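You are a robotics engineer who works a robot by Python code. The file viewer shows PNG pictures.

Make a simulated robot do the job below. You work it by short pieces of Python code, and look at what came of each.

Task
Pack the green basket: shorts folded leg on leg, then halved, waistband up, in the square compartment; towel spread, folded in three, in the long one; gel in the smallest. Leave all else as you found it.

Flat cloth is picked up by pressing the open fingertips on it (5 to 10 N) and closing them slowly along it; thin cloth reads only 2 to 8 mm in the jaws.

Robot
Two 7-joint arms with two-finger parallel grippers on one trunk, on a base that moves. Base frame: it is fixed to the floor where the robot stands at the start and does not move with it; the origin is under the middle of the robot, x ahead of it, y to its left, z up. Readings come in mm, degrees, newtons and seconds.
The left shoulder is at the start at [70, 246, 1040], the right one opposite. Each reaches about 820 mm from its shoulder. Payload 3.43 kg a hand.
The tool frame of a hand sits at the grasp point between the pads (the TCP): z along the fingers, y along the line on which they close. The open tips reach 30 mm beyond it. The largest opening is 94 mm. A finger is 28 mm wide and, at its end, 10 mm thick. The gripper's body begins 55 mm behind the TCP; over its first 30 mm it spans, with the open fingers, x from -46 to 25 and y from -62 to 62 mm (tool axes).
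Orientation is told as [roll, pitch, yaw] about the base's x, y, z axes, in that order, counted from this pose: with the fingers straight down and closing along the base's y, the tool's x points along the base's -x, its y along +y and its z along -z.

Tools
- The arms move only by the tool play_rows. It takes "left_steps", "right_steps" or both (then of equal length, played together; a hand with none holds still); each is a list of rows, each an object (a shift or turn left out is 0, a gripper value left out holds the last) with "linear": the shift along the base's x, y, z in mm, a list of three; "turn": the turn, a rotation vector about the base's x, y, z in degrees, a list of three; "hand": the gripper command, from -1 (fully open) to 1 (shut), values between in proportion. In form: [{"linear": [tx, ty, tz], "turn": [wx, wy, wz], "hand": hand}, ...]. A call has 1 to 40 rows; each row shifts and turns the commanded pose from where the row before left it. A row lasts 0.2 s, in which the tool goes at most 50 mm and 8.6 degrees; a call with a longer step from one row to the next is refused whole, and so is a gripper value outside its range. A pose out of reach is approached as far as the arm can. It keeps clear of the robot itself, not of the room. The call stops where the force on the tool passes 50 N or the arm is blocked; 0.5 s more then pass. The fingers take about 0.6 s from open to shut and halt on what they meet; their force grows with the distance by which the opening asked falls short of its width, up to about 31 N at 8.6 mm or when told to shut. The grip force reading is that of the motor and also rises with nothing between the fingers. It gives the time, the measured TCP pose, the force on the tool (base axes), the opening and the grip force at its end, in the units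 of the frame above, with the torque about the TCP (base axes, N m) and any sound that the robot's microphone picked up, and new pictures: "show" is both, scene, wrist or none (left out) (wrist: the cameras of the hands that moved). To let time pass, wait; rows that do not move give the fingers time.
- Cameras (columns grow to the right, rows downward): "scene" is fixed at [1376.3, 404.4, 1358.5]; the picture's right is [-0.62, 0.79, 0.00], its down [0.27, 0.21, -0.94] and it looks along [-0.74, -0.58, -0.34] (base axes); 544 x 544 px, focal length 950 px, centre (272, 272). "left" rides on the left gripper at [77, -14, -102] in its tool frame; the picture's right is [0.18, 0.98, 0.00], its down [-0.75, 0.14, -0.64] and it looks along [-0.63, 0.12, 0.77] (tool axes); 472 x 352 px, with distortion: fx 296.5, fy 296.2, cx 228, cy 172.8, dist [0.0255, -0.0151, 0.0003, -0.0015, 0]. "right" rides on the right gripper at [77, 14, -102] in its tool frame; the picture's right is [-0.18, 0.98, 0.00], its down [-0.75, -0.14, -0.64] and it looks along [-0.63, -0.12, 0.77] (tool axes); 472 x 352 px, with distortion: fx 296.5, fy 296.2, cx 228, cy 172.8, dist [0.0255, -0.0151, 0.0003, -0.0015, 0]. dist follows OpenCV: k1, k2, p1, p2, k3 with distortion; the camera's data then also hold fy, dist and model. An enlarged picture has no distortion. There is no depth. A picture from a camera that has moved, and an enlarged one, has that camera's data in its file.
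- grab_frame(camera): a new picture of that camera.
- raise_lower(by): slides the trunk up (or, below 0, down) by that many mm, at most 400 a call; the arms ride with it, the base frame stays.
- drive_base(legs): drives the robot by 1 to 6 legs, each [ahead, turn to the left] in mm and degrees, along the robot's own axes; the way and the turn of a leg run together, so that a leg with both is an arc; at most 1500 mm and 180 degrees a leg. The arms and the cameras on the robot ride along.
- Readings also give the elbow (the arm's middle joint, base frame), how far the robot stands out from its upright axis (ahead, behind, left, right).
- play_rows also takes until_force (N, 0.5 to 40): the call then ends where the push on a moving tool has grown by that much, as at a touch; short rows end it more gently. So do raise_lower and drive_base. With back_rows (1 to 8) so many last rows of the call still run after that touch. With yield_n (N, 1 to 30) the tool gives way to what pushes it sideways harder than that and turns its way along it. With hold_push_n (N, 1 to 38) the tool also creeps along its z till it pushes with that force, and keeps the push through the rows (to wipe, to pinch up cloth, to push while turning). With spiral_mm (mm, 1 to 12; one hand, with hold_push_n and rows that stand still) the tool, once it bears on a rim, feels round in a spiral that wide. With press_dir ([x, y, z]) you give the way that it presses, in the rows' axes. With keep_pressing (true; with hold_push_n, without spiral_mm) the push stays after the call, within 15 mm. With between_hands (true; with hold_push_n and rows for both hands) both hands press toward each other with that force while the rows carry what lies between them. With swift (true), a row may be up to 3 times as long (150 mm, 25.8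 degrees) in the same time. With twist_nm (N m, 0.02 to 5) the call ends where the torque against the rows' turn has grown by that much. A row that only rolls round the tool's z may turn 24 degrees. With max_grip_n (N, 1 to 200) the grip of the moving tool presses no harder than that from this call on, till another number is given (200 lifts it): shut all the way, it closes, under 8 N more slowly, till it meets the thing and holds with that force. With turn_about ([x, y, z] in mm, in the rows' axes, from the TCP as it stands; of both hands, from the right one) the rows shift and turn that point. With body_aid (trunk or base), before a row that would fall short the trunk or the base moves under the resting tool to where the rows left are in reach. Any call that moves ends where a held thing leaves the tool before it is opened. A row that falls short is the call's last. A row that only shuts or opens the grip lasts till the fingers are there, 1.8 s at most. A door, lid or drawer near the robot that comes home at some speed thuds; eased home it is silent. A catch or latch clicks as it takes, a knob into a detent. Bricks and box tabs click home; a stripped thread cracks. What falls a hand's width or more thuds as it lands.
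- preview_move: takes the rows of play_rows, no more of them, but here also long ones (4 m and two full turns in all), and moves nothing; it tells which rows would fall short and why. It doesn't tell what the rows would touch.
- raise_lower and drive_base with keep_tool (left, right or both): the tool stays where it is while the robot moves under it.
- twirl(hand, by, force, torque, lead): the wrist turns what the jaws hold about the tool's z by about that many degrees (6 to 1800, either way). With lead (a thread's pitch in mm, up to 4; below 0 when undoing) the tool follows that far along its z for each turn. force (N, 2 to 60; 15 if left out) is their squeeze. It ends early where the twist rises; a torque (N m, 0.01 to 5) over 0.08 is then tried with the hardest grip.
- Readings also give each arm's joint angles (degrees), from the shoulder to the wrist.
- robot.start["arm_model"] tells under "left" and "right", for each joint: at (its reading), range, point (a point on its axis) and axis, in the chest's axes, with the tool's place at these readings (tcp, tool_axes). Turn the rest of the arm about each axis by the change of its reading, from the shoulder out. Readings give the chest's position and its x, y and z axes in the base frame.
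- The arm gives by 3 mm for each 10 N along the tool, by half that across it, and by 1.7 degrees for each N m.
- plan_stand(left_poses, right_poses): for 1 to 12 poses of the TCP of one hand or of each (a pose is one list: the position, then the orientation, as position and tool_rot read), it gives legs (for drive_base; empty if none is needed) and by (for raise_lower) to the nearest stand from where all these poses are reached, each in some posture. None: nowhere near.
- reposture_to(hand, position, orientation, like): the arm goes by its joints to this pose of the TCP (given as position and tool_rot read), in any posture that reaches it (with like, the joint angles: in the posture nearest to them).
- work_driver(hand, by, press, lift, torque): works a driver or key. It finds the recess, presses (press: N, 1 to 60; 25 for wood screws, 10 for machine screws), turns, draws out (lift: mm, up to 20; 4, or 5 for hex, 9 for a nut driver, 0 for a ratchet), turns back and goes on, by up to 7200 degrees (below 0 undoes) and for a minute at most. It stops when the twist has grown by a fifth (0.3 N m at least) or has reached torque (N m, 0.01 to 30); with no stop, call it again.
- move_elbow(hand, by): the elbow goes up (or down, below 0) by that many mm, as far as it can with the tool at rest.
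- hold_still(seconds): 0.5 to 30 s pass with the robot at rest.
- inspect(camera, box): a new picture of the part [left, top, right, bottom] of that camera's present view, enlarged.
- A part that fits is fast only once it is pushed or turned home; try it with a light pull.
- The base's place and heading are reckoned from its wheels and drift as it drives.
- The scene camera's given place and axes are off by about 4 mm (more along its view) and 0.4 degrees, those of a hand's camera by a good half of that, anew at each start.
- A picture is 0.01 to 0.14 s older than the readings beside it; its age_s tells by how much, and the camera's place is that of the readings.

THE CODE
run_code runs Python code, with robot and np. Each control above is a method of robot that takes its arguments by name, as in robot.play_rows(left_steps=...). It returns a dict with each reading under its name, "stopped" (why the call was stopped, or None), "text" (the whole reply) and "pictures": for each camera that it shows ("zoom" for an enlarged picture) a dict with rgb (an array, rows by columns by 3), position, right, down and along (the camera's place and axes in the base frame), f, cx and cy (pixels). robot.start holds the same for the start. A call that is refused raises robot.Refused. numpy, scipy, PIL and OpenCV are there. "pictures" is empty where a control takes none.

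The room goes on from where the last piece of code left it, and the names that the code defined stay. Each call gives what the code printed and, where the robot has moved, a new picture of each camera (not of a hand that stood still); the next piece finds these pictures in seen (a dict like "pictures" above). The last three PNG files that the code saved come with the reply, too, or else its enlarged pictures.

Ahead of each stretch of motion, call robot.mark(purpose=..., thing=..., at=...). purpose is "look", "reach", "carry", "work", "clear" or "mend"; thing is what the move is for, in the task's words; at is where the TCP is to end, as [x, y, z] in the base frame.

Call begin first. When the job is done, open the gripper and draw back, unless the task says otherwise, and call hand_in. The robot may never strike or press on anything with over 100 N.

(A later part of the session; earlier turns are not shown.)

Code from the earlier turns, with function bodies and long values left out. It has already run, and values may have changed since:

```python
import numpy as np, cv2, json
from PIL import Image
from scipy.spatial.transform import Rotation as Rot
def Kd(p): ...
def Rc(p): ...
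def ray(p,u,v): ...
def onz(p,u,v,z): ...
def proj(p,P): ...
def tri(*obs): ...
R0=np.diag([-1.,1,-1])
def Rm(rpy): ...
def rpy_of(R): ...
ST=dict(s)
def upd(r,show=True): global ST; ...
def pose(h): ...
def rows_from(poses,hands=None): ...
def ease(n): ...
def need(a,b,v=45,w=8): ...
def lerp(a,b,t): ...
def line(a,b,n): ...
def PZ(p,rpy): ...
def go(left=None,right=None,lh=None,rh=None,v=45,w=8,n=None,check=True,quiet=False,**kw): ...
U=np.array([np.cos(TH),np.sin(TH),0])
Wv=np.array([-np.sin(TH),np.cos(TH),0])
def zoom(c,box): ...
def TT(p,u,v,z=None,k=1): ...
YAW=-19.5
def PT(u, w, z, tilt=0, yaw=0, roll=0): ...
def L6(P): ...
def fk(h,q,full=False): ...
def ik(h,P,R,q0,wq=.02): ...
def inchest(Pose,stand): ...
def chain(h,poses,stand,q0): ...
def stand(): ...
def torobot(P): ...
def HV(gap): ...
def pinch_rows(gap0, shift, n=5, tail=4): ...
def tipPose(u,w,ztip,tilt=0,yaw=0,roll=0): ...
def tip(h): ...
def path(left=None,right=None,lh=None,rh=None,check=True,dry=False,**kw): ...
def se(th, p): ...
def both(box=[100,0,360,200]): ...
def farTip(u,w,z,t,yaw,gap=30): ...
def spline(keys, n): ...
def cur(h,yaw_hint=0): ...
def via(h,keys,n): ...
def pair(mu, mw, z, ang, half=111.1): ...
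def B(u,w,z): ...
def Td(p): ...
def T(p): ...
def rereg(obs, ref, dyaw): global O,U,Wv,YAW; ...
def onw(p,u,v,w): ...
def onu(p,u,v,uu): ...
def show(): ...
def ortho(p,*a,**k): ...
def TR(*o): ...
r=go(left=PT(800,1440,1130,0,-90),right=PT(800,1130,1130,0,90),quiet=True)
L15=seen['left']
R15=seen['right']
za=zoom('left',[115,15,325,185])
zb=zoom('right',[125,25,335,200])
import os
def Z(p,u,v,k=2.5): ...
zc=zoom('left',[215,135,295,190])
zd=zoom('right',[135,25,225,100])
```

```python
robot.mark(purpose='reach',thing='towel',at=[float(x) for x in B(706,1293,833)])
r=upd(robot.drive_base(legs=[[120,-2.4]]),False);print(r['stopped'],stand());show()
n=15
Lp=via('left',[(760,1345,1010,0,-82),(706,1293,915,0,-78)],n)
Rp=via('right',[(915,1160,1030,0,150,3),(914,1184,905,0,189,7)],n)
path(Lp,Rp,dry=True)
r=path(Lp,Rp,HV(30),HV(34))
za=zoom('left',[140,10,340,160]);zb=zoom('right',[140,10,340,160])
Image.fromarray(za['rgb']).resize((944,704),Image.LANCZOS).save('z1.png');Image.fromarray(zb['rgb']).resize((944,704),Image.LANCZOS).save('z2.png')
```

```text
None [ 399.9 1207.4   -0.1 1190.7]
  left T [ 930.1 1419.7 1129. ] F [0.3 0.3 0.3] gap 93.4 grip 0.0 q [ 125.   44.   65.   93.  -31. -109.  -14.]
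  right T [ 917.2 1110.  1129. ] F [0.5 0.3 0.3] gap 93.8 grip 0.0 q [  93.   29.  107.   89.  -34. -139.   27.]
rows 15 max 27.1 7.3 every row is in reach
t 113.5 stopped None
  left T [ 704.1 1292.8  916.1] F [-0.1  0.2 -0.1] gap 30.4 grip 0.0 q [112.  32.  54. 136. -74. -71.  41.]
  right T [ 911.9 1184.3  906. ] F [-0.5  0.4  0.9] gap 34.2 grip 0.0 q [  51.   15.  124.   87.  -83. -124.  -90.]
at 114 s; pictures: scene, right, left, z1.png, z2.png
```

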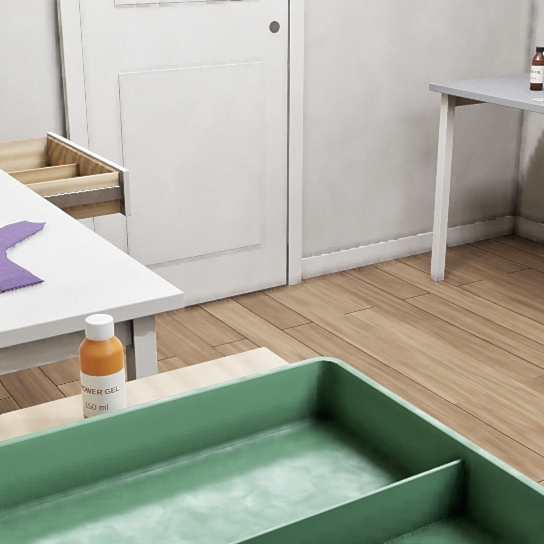

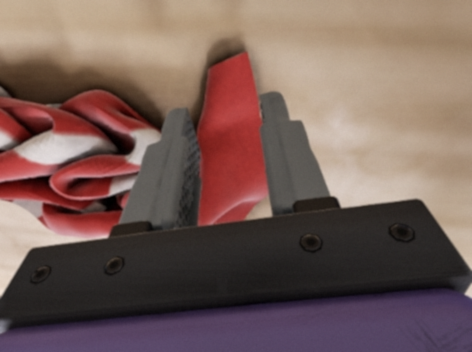

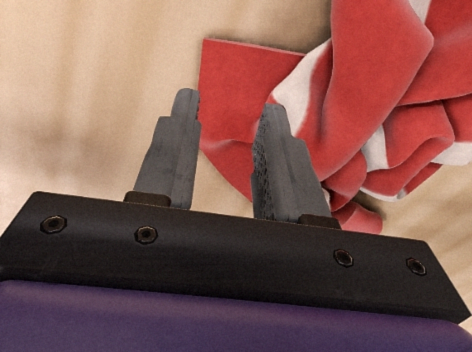

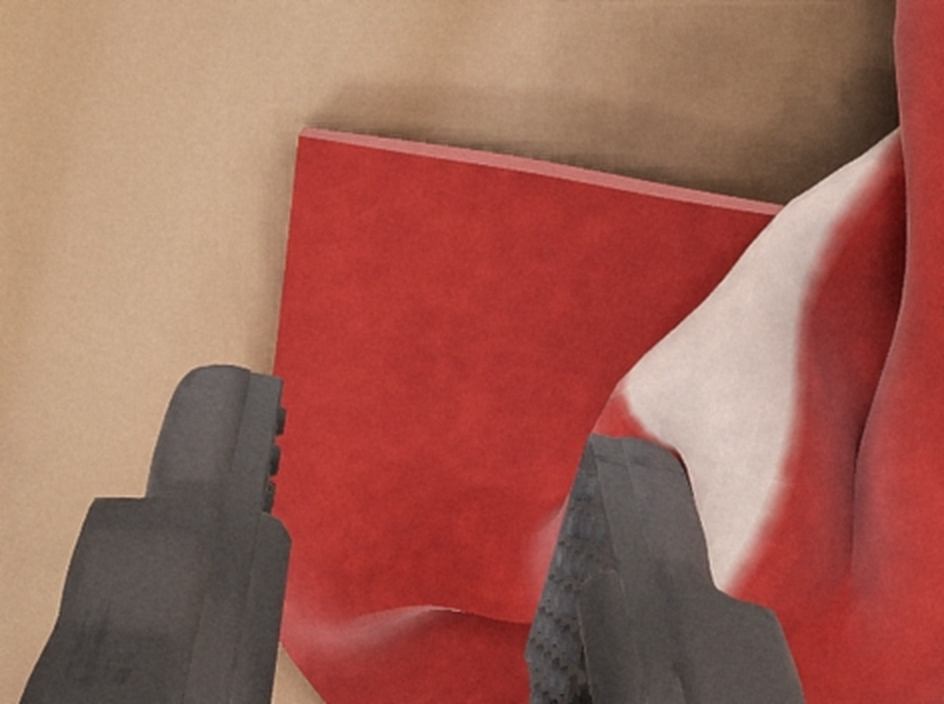

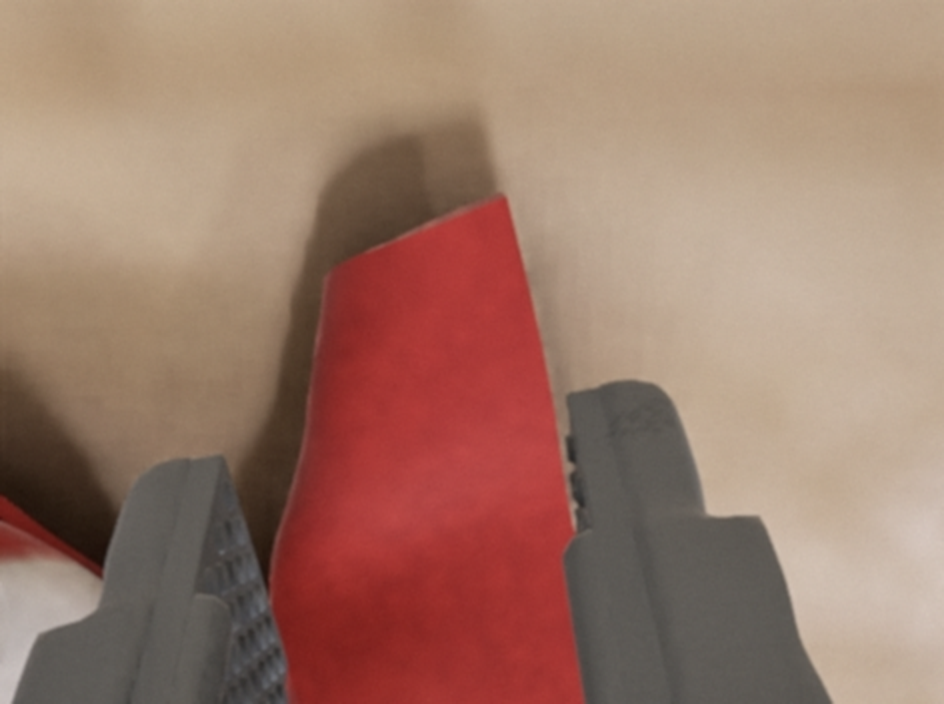

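```python
r=upd(robot.play_rows(left_steps=[{}],right_steps=[{}]),False) if False else None
L16=seen['left'];R16=seen['right']
print('A',TT(za,300,135,804,2),'long',TT(za,780,217,804,2),'short',TT(za,275,370,804,2),TT(za,280,640,804,2),'white tip',TT(za,618,385,829,2))
for z in(812,815,818): print(z,'B',TT(zb,505,196,z,2),'fold',TT(zb,328,275,z-3,2),'short',TT(zb,550,380,z,2),TT(zb,582,690,z,2),'crest',TT(zb,305,440,z-5,2),TT(zb,273,570,z-3,2))
print(TR(Z(za,300,135,2),(L15,136.0,86.5)),TR(Z(zb,505,196,2),Z(zd,145,381,2),Z(zc,649,481,2)))
print(tip('left'),tip('right'))
```

```text
A [ 682. 1303.  804.] long [ 753. 1320.  804.] short [ 690. 1268.  804.] [ 708. 1217.  804.] white tip [ 735. 1296.  829.]
812 B [ 926. 1184.  812.] fold [ 914. 1210.  809.] short [ 900. 1177.  812.] [ 842. 1170.  812.] crest [ 886. 1216.  807.] [ 863. 1223.  809.]
815 B [ 927. 1184.  815.] fold [ 915. 1209.  812.] short [ 901. 1177.  815.] [ 845. 1170.  815.] crest [ 888. 1215.  810.] [ 865. 1222.  812.]
818 B [ 928. 1184.  818.] fold [ 916. 1209.  815.] short [ 902. 1177.  818.] [ 847. 1170.  818.] crest [ 889. 1215.  813.] [ 866. 1222.  815.]
(array([ 681.4, 1303.8,  802.8]), [1.0, 1.0]) (array([ 925.8, 1184.1,  812.8]), [0.6, 1.2, 1.7])
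[ 704.2 1292.8  886.1] [ 911.8 1187.8  876.2]
at 114 s; pictures: none, as the robot has not moved
```

```python
def tipAz(u,w,z,az,tilt,yaw):
    # tool tilted by 'tilt' toward azimuth az (table frame); yaw is relative to az
    R=Rot.from_euler('z',YAW+az,degrees=True).as_matrix()@Rot.from_euler('y',-tilt,degrees=True).as_matrix()@Rot.from_euler('z',yaw,degrees=True).as_matrix()@R0
    return B(u,w,z)-30*R[:,2],R
def dirv(az): a=np.radians(az);return U*np.cos(a)+Wv*np.sin(a)
r=go(left=tipAz(706.5,1292.5,810,13,0,-90),right=tipAz(911.6,1187.5,811,105,7,90),lh=HV(30),rh=HV(32),v=22,quiet=True);show()
robot.mark(purpose='work',thing='towel',at=[float(x) for x in B(719,1295,833)])
r=upd(robot.play_rows(left_steps=[{}]*7,right_steps=[{}]*7,hold_push_n=7),False);print(r['stopped']);show();print(tip('left'),tip('right'))
za,zb=both([140,40,340,190])
```

```text
left T [ 706.3 1292.5  839.6] F [-0.1  0.4  0. ] gap 30.4 grip 0.1 q [101.  27.  49. 129. -88. -66.  44.]
  right T [ 912.6 1183.6  840.8] F [0.  0.  0.7] gap 31.4 grip 0.1 q [  45.   13.  124.   80.  -92. -116. -106.]
None
  left T [ 706.2 1292.4  833.7] F [2.1 0.7 6. ] gap 30.4 grip 0.0 q [100.  27.  49. 128. -90. -66.  45.]
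  right T [ 911.9 1184.3  833.1] F [ 0.6 -0.3  7. ] gap 31.4 grip 0.1 q [  45.   13.  124.   80.  -93. -114. -107.]
[ 706.4 1292.4  803.7] [ 910.9 1188.1  803.4]
at 117 s; pictures: scene, right, left, z1.png
```

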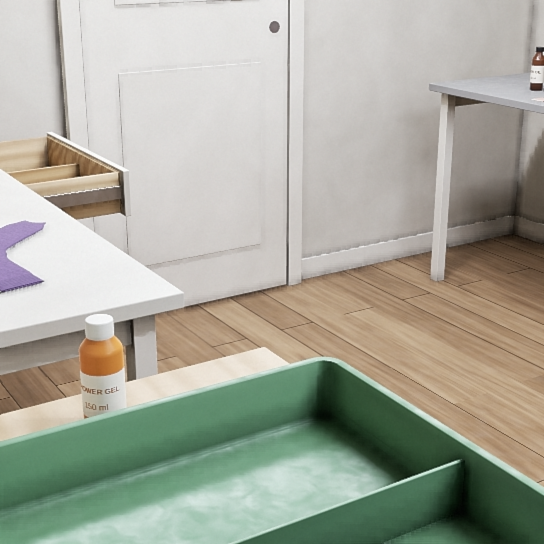

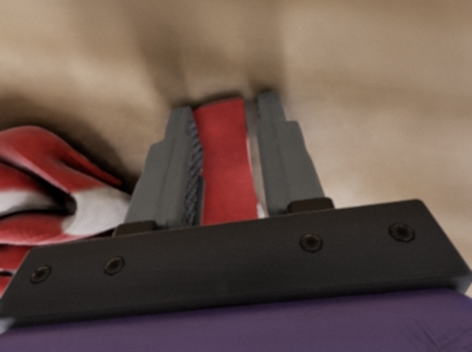

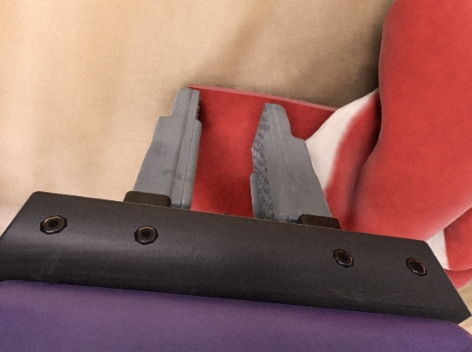

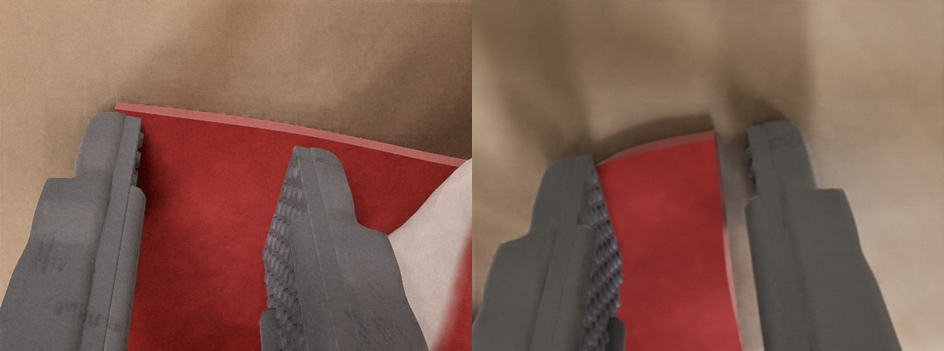

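```python
rl=pinch_rows(30,12*dirv(13),n=4,tail=3);rr=pinch_rows(31.4,13*dirv(105),n=4,tail=3)
r=upd(robot.play_rows(left_steps=rl,right_steps=rr,hold_push_n=7),False);print(r['stopped']);show();print(tip('left'),tip('right'))
za,zb=both([150,50,310,170])
```

```text
None
  left T [ 716.6 1294.5  833.7] F [-2.6  0.2  7.6] gap 0.0 grip 24.3 q [100.  28.  49. 127. -88. -65.  42.]
  right T [ 907.9 1196.6  835.5] F [ 0.4 -2.   7.2] gap 6.4 grip 8.3 q [  46.   12.  122.   79.  -93. -114. -106.]
[ 716.7 1294.5  803.7] [ 906.9 1200.4  805.8]
at 119 s; pictures: scene, right, left, z1.png
```

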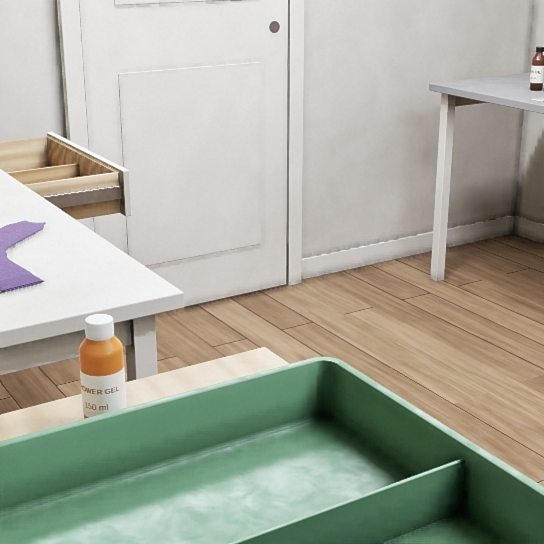

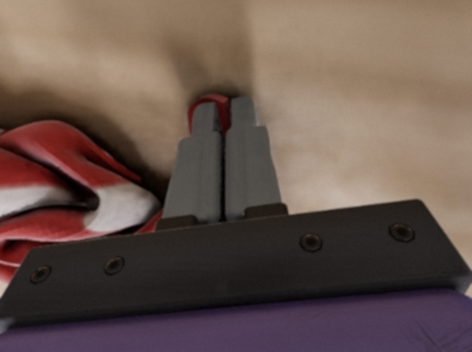

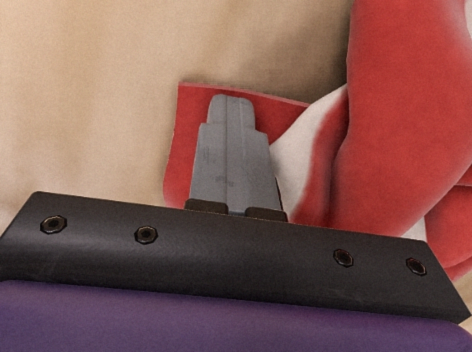

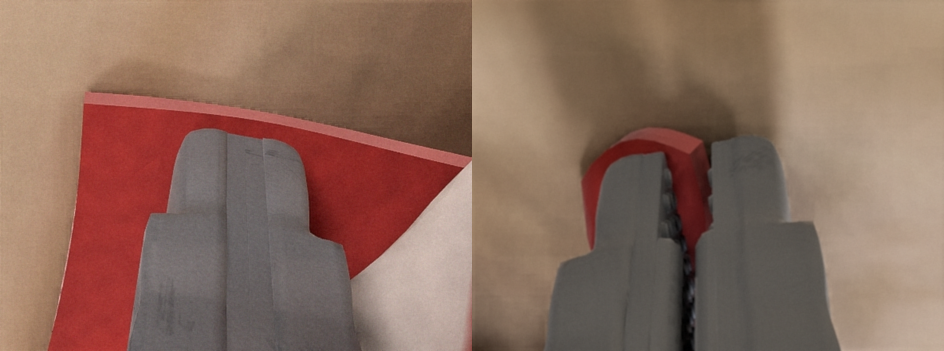

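```python
robot.mark(purpose='mend',thing='towel',at=[float(x) for x in B(719,1295,834)])
E=np.array([685.7,1287.5]);nn=np.array([.974,.225])
seq=[(31,810,1,0),(25,813,2.5,24),(18,812,4,46),(15,809,4,46),(15,806,4,46)]
Lp=[tipAz(*(E+nn*a),z,13,t,-90) for a,z,t,g in seq]
r=path(Lp,None,[HV(x[3]) for x in seq])
r=upd(robot.play_rows(left_steps=[{}]*5,hold_push_n=8),False);print(r['stopped']);show();print(tip('left'),ST['left_torque'])
za=zoom('left',[150,50,310,170]);Image.fromarray(za['rgb']).save('z1.png')
```

```text
t 120.1 stopped None
  left T [ 699.6 1291.3  834.5] F [0.1 0.6 1.8] gap 46.1 grip 0.0 q [101.  24.  47. 131. -94. -67.  52.]
  right T [ 908.2 1197.   835.4] F [-0.2 -1.9  7.1] gap 6.7 grip 8.7 q [  46.   12.  122.   79.  -93. -114. -106.]
None
  left T [ 699.4 1291.2  833.5] F [0.6 1.1 7.3] gap 45.8 grip 0.1 q [101.  24.  47. 130. -94. -67.  52.]
  right T [ 908.1 1197.   835.4] F [ 0.  -2.   7.5] gap 6.7 grip 9.0 q [  46.   12.  122.   79.  -93. -114. -106.]
[ 701.3 1291.6  803.6] [0.0, 0.03, -0.02]
at 121 s; pictures: scene, left, z1.png
```

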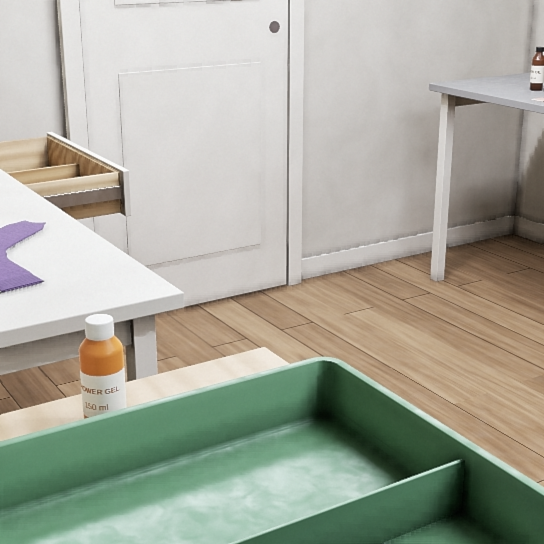

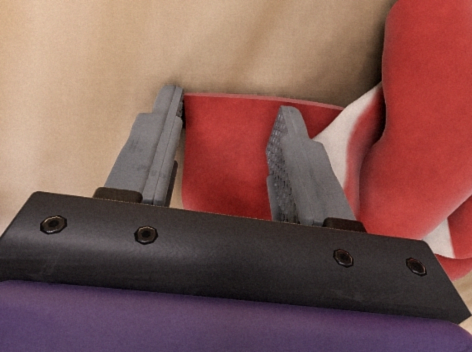

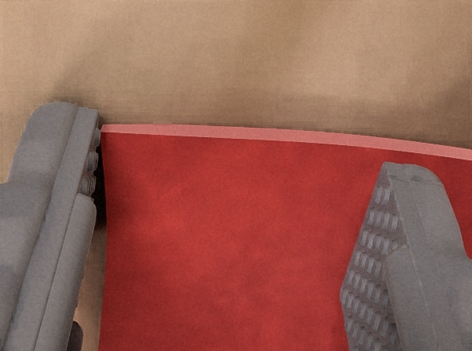

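```python
rl=pinch_rows(46,17*dirv(13),n=6,tail=3)
ax=-dirv(13+90)
for x in rl[:6]: x['turn']=[float(a) for a in ax*.8]
r=upd(robot.play_rows(left_steps=rl,hold_push_n=8),False);print(r['stopped']);show();print(tip('left'),ST['left_torque'])
za=zoom('left',[150,50,310,170]);Image.fromarray(za['rgb']).save('z1.png')
```

```text
None
  left T [ 715.  1294.3  832.4] F [-2.1 -0.5  5.7] gap 4.8 grip 31.1 q [102.  23.  46. 130. -98. -69.  56.]
  right T [ 908.1 1197.   835.5] F [ 0.5 -1.5  7. ] gap 6.7 grip 8.5 q [  46.   12.  122.   79.  -93. -114. -106.]
[ 719.4 1295.5  802.8] [-0.14, -0.04, -0.02]
at 124 s; pictures: scene, left, z1.png
```

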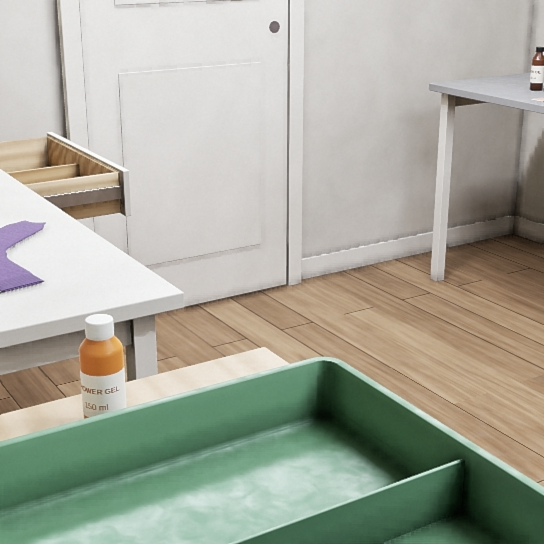

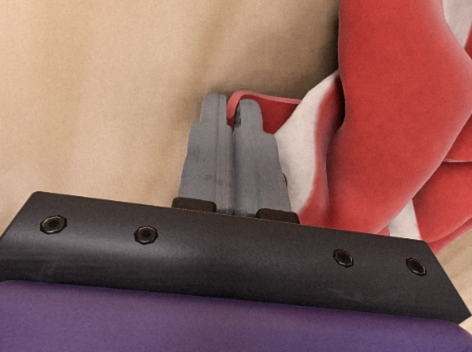

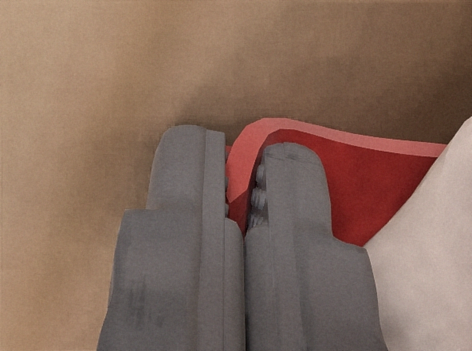

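```python
robot.mark(purpose='work',thing='towel',at=[float(x) for x in B(800,1360,1250)])
r=upd(robot.raise_lower(by=65),False);show();print(stand(),ST['trunk travel left (down, up)'])
tl0,tr0=tip('left'),tip('right')
n=17;e=ease(n)[1:]
m0=(tl0+tr0)/2;d0=tr0-tl0;a0=np.degrees(np.arctan2(d0[1],d0[0]));l0=np.hypot(d0[0],d0[1]);print(m0,a0,l0)
Lp=[];Rp=[]
for t in e:
    m=m0+(np.array([830,1230,1170])-m0)*t;a=np.radians(a0+(-90-a0)*t);l=l0+(265-l0)*t;dv=np.array([np.cos(a),np.sin(a),0])*l/2
    Lp.append(tipAz(*(m-dv),13*(1-t),9+11*t,-90));Rp.append(tipAz(*(m+dv),105*(1-t),7+13*t,90))
path(Lp,Rp,dry=True)
r=path(Lp,Rp)
```

```text
left T [ 716.2 1295.4  894.9] F [ 0.2  0.9 -0.4] gap 4.5 grip 31.3 q [102.  23.  46. 130. -98. -69.  56.]
  right T [ 908.2 1197.   897.4] F [-0.3 -0.6  0.3] gap 2.9 grip 30.7 q [  46.   12.  122.   79.  -93. -113. -106.]
[ 399.9 1207.4   -0.1 1255.8] [-835.0, 5.0]
[ 813.9 1248.7  866.5] -27.19214075914963 209.7509482515715
rows 17 max 21.1 6.6 every row is in reach
t 128.8 stopped None
  left T [ 819.8 1362.3 1198.2] F [-0.3  1.3 -0.3] gap 4.5 grip 31.0 q [143.  51.  60. 130. -50. -89.   8.]
  right T [ 820.7 1097.8 1198.2] F [ 1.  -0.1  0.1] gap 2.6 grip 30.7 q [  92.   43.  110.  126.  -48. -131.   38.]
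at 129 s; pictures: scene, right, left
```

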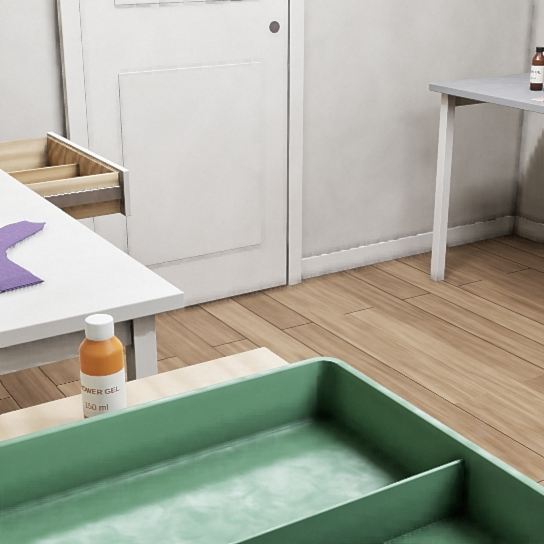

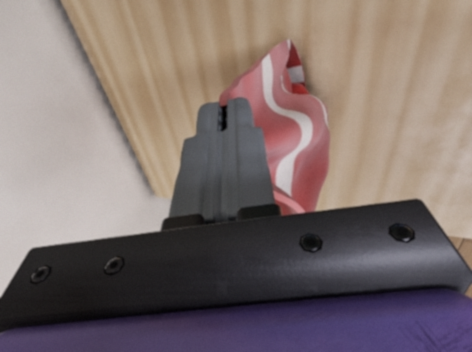

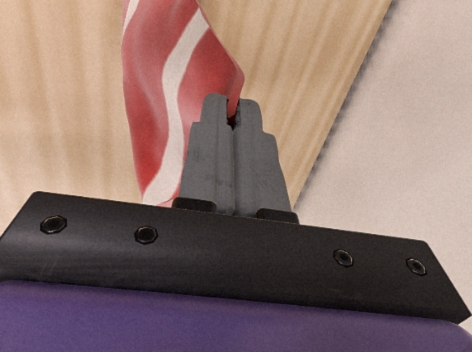

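```python
za,zb=both([150,30,350,230])
def tw(u,z,l,t,wc=1230): return tipAz(u,wc+l/2,z,0,t,-90),tipAz(u,wc-l/2,z,0,t,90)
for tl in(20,30,45):
    n=10;PP=[tw(830+(900-830)*t,1170+(1440-1170)*t,265+35*t,20+(tl-20)*t) for t in ease(n)[1:]]
    path([p[0] for p in PP],[p[1] for p in PP],dry=True)
```

```text
rows 10 max 31.1 0.4 every row is in reach
rows 10 max 30.7 1.1 every row is in reach
rows 10 max 30.2 2.8 every row is in reach
at 130 s; pictures: scene, z1.png
```

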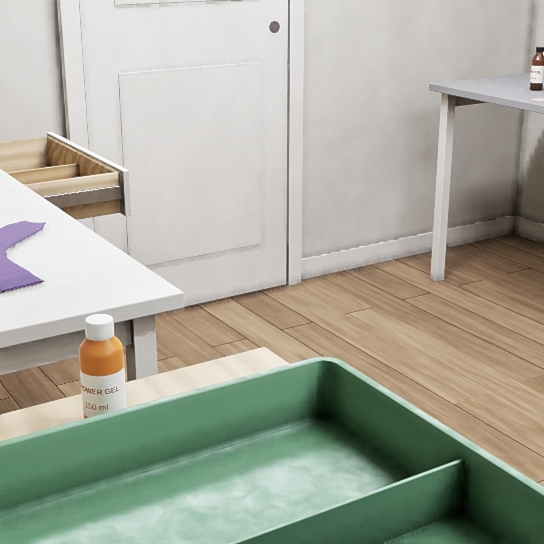

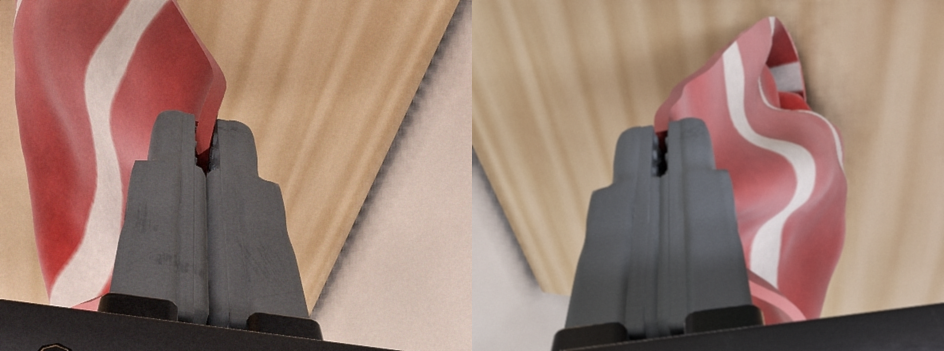

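```python
n=11;PP=[tw(830+(900-830)*t,1170+(1440-1170)*t,265+35*t,20) for t in ease(n)[1:]]
robot.mark(purpose='work',thing='towel',at=[float(x) for x in PP[-1][0][0]])
r=path([p[0] for p in PP],[p[1] for p in PP])
za,zb=both([60,0,360,230])
```

```text
t 133.2 stopped None
  left T [ 889.7 1379.8 1468.1] F [-0.3  0.4 -0.1] gap 4.5 grip 30.9 q [ 154.   30.   66.   76.  -11. -124.   -6.]
  right T [ 889.2 1080.8 1468.4] F [1.  0.1 0.1] gap 2.6 grip 31.2 q [ 136.   26.   93.   72.  -15. -143.   16.]
at 133 s; pictures: scene, right, left, z1.png
```

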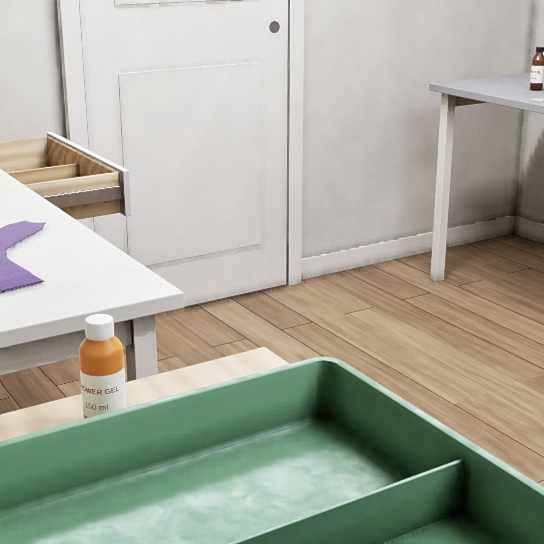

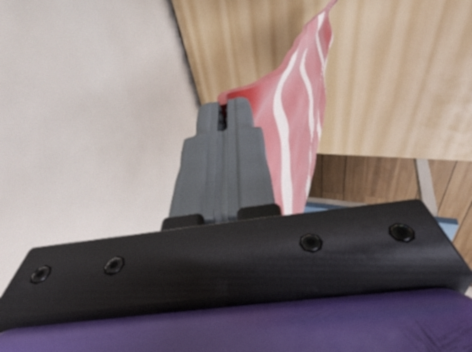

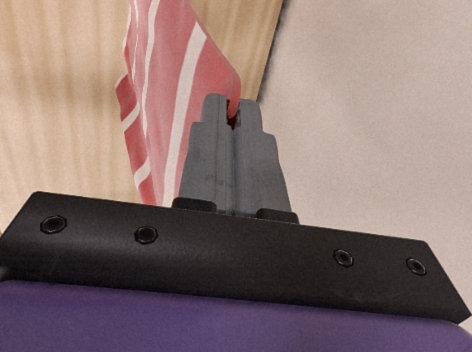

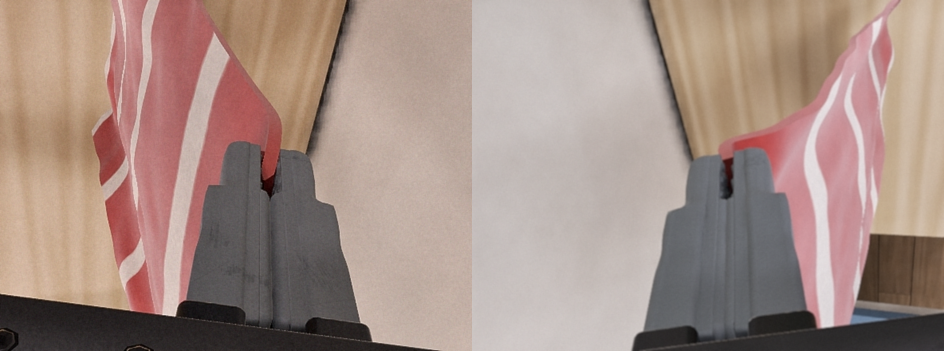

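```python
L17=seen['left'];R17=seen['right']
print('nadir',proj(L17,L17['position']-np.array([0,0,1000])),proj(R17,R17['position']-np.array([0,0,1000])))
for px in[(123,123),(132,185),(115,88),(128,70),(124,40),(130,0),(140,205)]: print(px,[onw(L17,*px,w).tolist() for w in(1070,1150)])
for px in[(337,0),(332,40),(322,12),(297,48),(325,90),(320,140),(304,213)]: print(px,[onw(R17,*px,w).tolist() for w in(1080,1230,1390)])
za=zoom('left',[90,0,250,215]);zb=zoom('right',[230,0,390,215])
Image.fromarray(za['rgb']).resize((944,704),Image.LANCZOS).save('z1.png');Image.fromarray(zb['rgb']).resize((944,704),Image.LANCZOS).save('z2.png')
```

```text
nadir [[  79.9 -115.2]] [[ 375.  -114.7]]
(123, 123) [[881.9, 1070.0, 945.7], [873.7, 1150.0, 1072.3]]
(132, 185) [[878.4, 1070.0, 1152.2], [870.9, 1150.0, 1236.2]]
(115, 88) [[877.7, 1070.0, 773.4], [870.4, 1150.0, 935.6]]
(128, 70) [[922.7, 1070.0, 655.2], [906.1, 1150.0, 841.8]]
(124, 40) [[935.9, 1070.0, 399.2], [916.5, 1150.0, 638.7]]
(130, 0) [[1020.0, 1070.0, -185.5], [983.3, 1150.0, 174.6]]
(140, 205) [[885.7, 1070.0, 1203.1], [876.7, 1150.0, 1276.6]]
(337, 0) [[865.3, 1080.0, 1224.9], [914.7, 1230.0, 557.2], [967.3, 1390.0, -155.0]]
(332, 40) [[859.6, 1080.0, 1333.7], [897.4, 1230.0, 883.4], [937.8, 1390.0, 403.2]]
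(322, 12) [[874.9, 1080.0, 1260.0], [943.3, 1230.0, 662.4], [1016.2, 1390.0, 25.0]]
(297, 48) [[881.8, 1080.0, 1343.9], [964.2, 1230.0, 913.9], [1052.1, 1390.0, 455.4]]
(325, 90) [[856.0, 1080.0, 1408.5], [886.7, 1230.0, 1107.6], [919.4, 1390.0, 786.7]]
(320, 140) [[853.0, 1080.0, 1453.3], [877.9, 1230.0, 1242.2], [904.3, 1390.0, 1016.9]]
(304, 213) [[853.1, 1080.0, 1494.1], [878.1, 1230.0, 1364.5], [904.7, 1390.0, 1226.3]]
at 136 s; pictures: z1.png, z2.png
```

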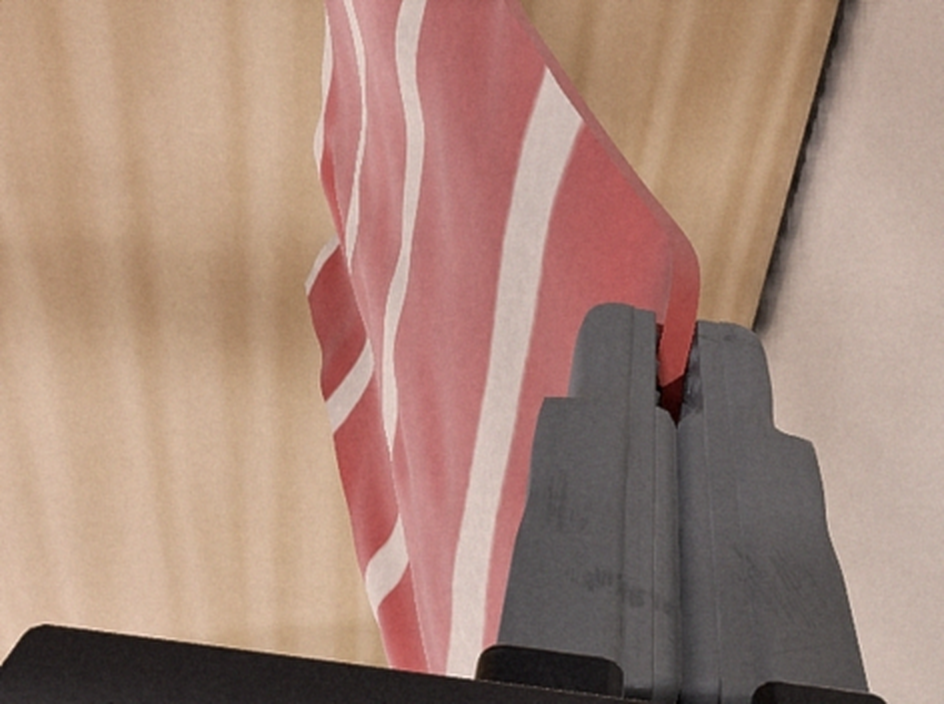

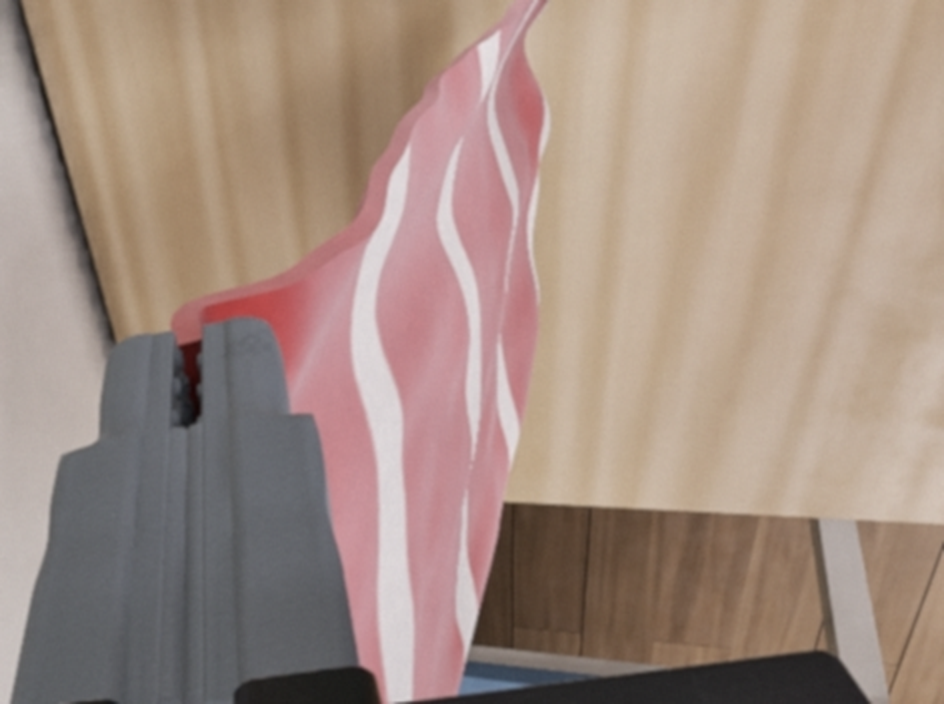

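```python
rl=[{'linear':[float(a) for a in Wv*2]}]*18;rr=[{'linear':[float(a) for a in -Wv*2]}]*18
r=upd(robot.play_rows(left_steps=rl,right_steps=rr,until_force=3),False);print(r['stopped']);show();print(np.linalg.norm(tip('left')-tip('right')))
za,zb=both([60,0,360,230])
```

```text
stopped in row 4 (left hand): the force on the tool changed by as much as was asked; the commanded pose now lies on the row's line, as far along as the tool got
  left T [ 890.6 1382.1 1468.1] F [-0.5 -1.  -0.5] gap 4.5 grip 31.0 q [ 154.   30.   66.   76.  -11. -124.   -6.]
  right T [ 889.7 1079.  1468.3] F [1.2 1.5 0.6] gap 2.6 grip 31.2 q [ 136.   26.   93.   72.  -15. -143.   16.]
302.86787800102877
at 138 s; pictures: scene, z1.png
```

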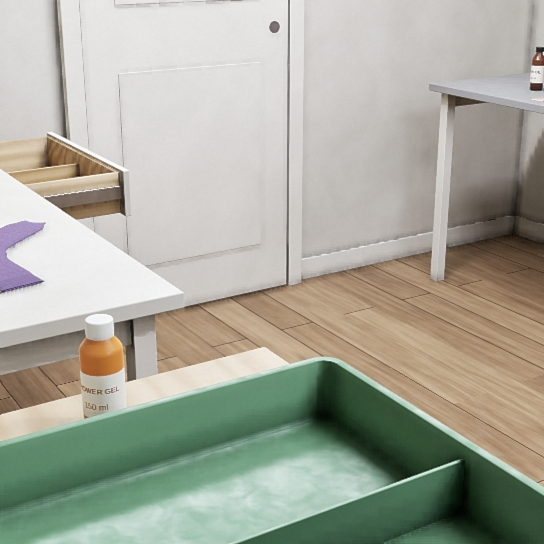

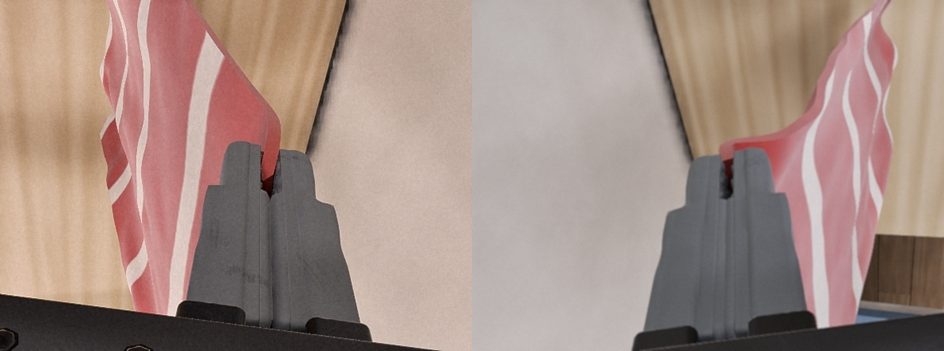

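```python
n=11;PP=[tw(901+(1185-901)*t,1440-50*t**2,302,20+27*t,wc=1230-20*t) for t in ease(n)[1:]]
robot.mark(purpose='work',thing='towel',at=[float(x) for x in PP[-1][0][0]])
path([p[0] for p in PP],[p[1] for p in PP],dry=True)
r=path([p[0] for p in PP],[p[1] for p in PP])
```

```text
rows 11 max 29.2 2.7 every row is in reach
t 141.0 stopped None
  left T [1162.3 1360.1 1410.1] F [-1.2  0.1  1.2] gap 4.5 grip 30.8 q [121.  -0.  68.  16. -50. -81. -50.]
  right T [1160.6 1057.6 1408.9] F [2.3 0.5 1.1] gap 2.6 grip 31.4 q [116.  -3. 105.  12. -85. -86. -50.]
at 141 s; pictures: scene, right, left
```

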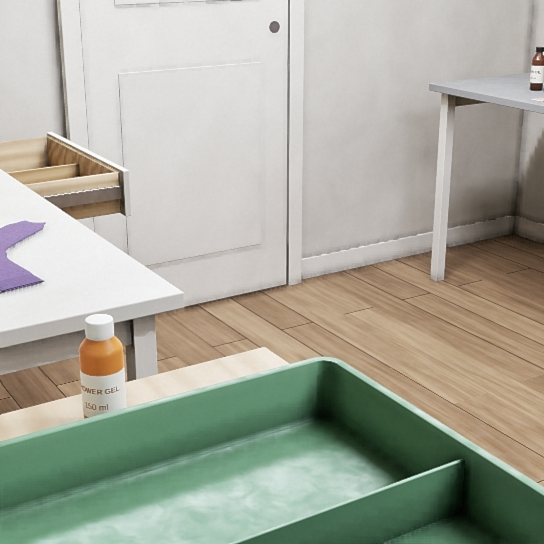

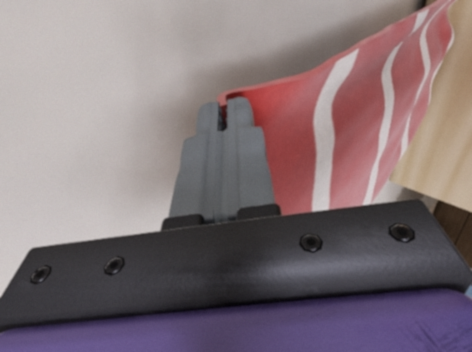

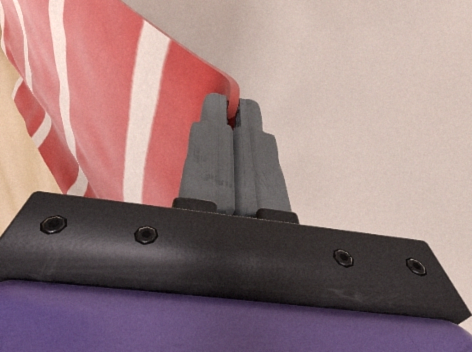

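```python
L18=seen['left'];R18=seen['right']
for px in[(13,97),(30,140),(38,150),(66,193),(22,75),(0,40),(0,20)]: print(px,[onw(L18,*px,w).tolist() for w in(1050,1080,1110)])
print('mid L',[onu(L18,*px,1185).tolist() for px in[(155,30),(135,170),(55,0),(65,100),(22,20),(30,70),(45,115)]])
print('mid R',[onu(R18,*px,1185).tolist() for px in[(345,58),(322,190),(395,50),(375,190),(423,45),(403,150),(392,176),(430,100),(452,10)]])
za=zoom('left',[0,0,140,200]);zb=zoom('right',[350,0,472,200])
Image.fromarray(za['rgb']).resize((944,704),Image.LANCZOS).save('z1.png');Image.fromarray(zb['rgb']).resize((944,704),Image.LANCZOS).save('z2.png')
```

```text
(13, 97) [[1247.5, 1050.0, 728.9], [1234.4, 1080.0, 786.3], [1221.4, 1110.0, 843.7]]
(30, 140) [[1213.3, 1050.0, 905.6], [1202.9, 1080.0, 949.3], [1192.5, 1110.0, 993.0]]
(38, 150) [[1212.2, 1050.0, 943.1], [1201.9, 1080.0, 983.9], [1191.6, 1110.0, 1024.7]]
(66, 193) [[1200.7, 1050.0, 1076.6], [1191.2, 1080.0, 1107.0], [1181.8, 1110.0, 1137.5]]
(22, 75) [[1303.9, 1050.0, 626.9], [1286.4, 1080.0, 692.2], [1269.0, 1110.0, 757.4]]
(0, 40) [[1338.0, 1050.0, 379.9], [1318.0, 1080.0, 464.3], [1297.9, 1110.0, 548.7]]
(0, 20) [[1397.1, 1050.0, 201.5], [1372.5, 1080.0, 299.7], [1347.8, 1110.0, 397.9]]
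mid L [[1185.0, 1385.9, 1327.1], [1185.0, 1268.6, 1303.9], [1185.0, 1368.4, 1203.2], [1185.0, 1276.3, 1186.1], [1185.0, 1329.4, 1118.7], [1185.0, 1274.1, 1105.2], [1185.0, 1224.0, 1118.1]]
mid R [[1185.0, 1067.7, 1273.7], [1185.0, 1177.4, 1298.3], [1185.0, 1091.4, 1191.1], [1185.0, 1270.2, 1179.8], [1185.0, 1109.9, 1124.8], [1185.0, 1250.2, 1111.1], [1185.0, 1282.1, 1130.6], [1185.0, 1205.0, 1052.8], [1185.0, 1095.4, 1060.1]]
at 144 s; pictures: z1.png, z2.png
```

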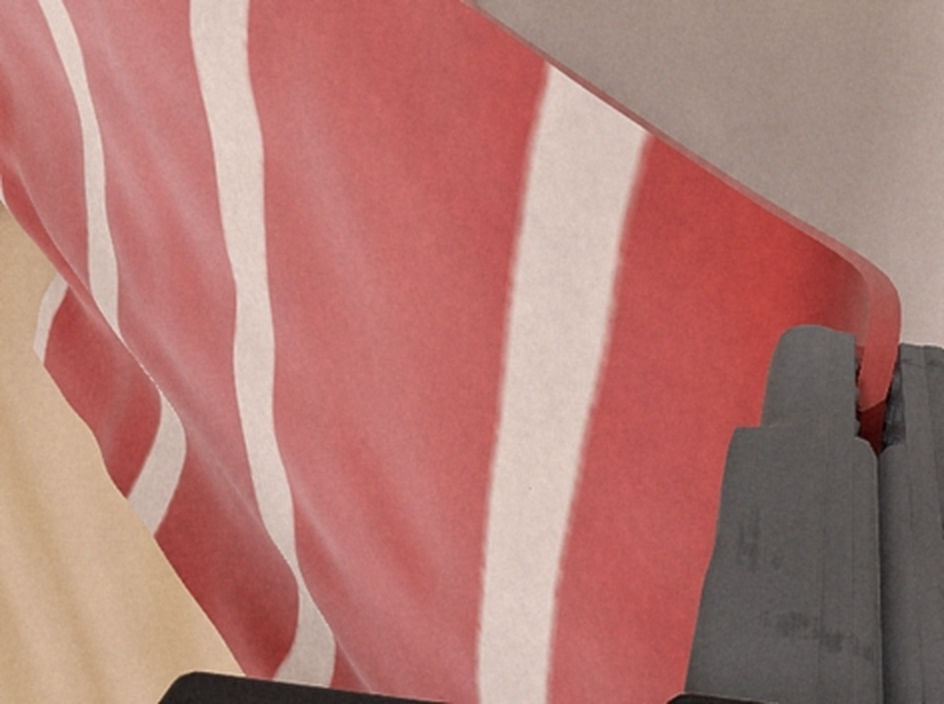

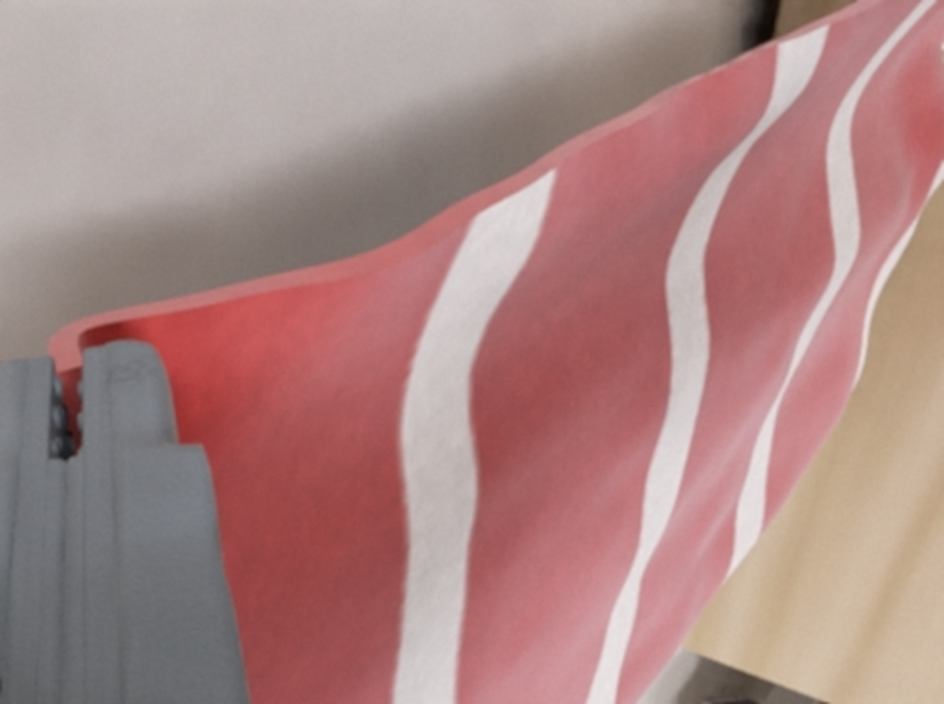

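```python
prof=[(1181,1378,47),(1172,1360,45),(1158,1345,43),(1140,1331,40),(1120,1317,37),(1099,1302,34),(1078,1285,31),(1058,1267,28),(1040,1250,26),(1030,1240,25)]
PP=[tw(u,z,302,t,wc=1209) for u,z,t in prof]
robot.mark(purpose='work',thing='towel',at=[float(x) for x in B(585,1360,840)])
r=path([p[0] for p in PP],[p[1] for p in PP])
L19=robot.grab_frame(camera='left')['pictures']['left'];R19=robot.grab_frame(camera='right')['pictures']['right']
ortho(L19,850,1350,950,1450,z=804,sc=1.5,grid=50,name='o1.png');ortho(R19,850,1350,950,1450,z=804,sc=1.5,grid=50,name='o2.png')
```

```text
t 146.3 stopped None
  left T [1018.3 1361.1 1267.7] F [0.1 0.3 0.9] gap 4.5 grip 31.2 q [132.  30.  60.  83. -47. -86. -18.]
  right T [1020.  1059.  1268.4] F [1.2 1.2 1.3] gap 2.6 grip 31.2 q [ 105.   32.  100.   82.  -62. -113.   -5.]
at 146 s; pictures: scene, right, left, o1.png, o2.png
```

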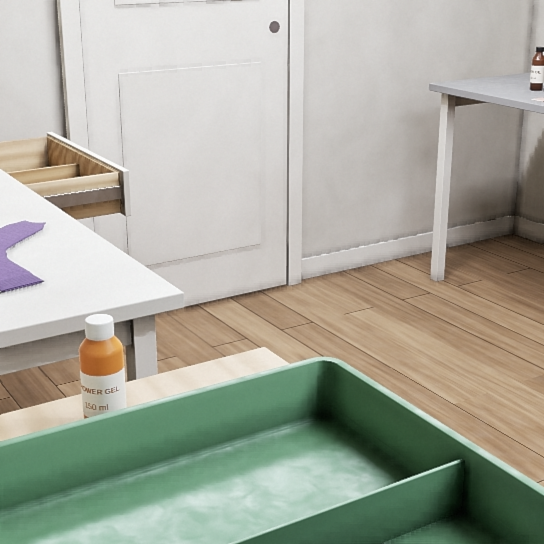

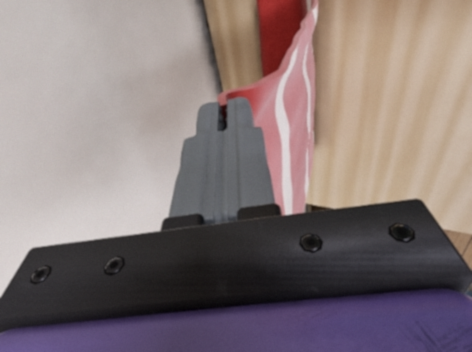

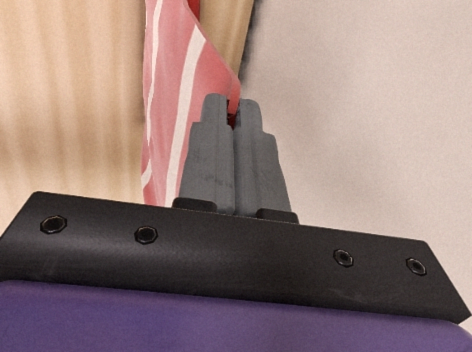

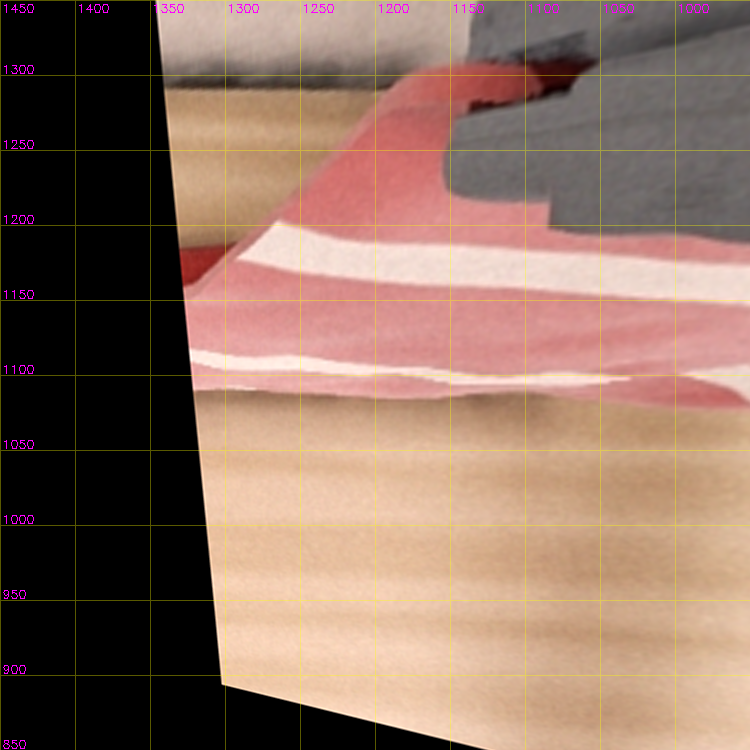

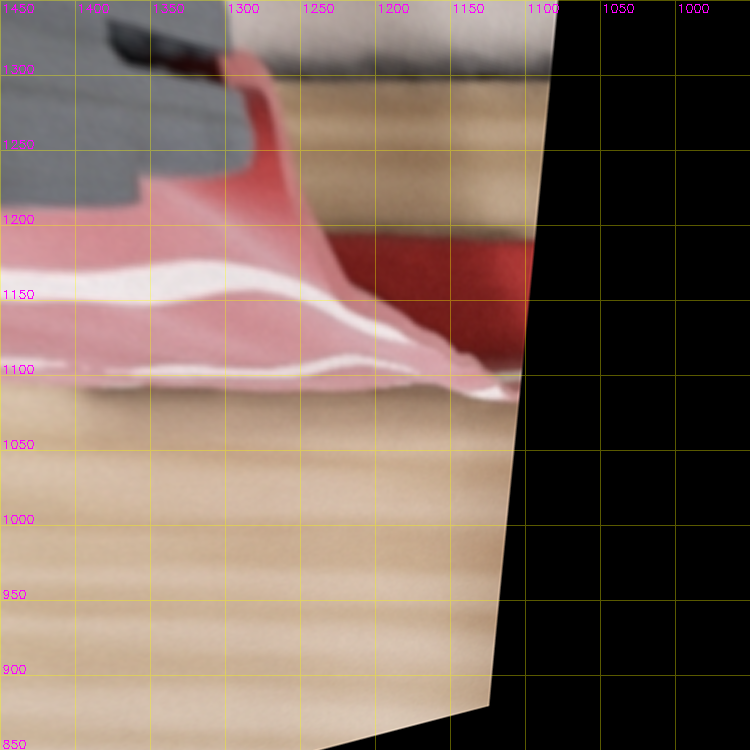

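```python
r=upd(robot.drive_base(legs=[[-105,0]]),False);print(r['stopped'],stand());show()
t0=(tip('left')+tip('right'))/2;print(t0)
n=17;PP=[]
for t in ease(n)[1:]:
    u=t0[0]+(640-t0[0])*t;z=t0[2]+(880-t0[2])*t
    PP.append(tw(u,z,302,25+0*t,wc=1209))
path([p[0] for p in PP],[p[1] for p in PP],dry=True)
r=path([p[0] for p in PP],[p[1] for p in PP])
```

```text
None [ 294.  1209.8   -0.4 1255.5]
  left T [ 915.1 1360.4 1267. ] F [-0.2  0.2  0.6] gap 4.5 grip 31.1 q [132.  30.  60.  83. -47. -86. -18.]
  right T [ 916.1 1058.6 1267.9] F [1.2 0.9 0.5] gap 2.6 grip 31.0 q [ 105.   32.  100.   81.  -62. -113.   -5.]
[ 928.2 1209.6 1240.2]
rows 17 max 28.8 0.3 every row is in reach
t 154.4 stopped None
  left T [ 625.9 1360.3  908.5] F [0.  0.5 1.1] gap 4.5 grip 31.2 q [ 105.   36.   35.  142. -126.  -77.   56.]
  right T [ 625.4 1058.6  907.8] F [ 1.1 -0.   1.2] gap 2.6 grip 30.8 q [  67.   56.   70.  141. -127.  -95.   36.]
at 154 s; pictures: scene, right, left
```

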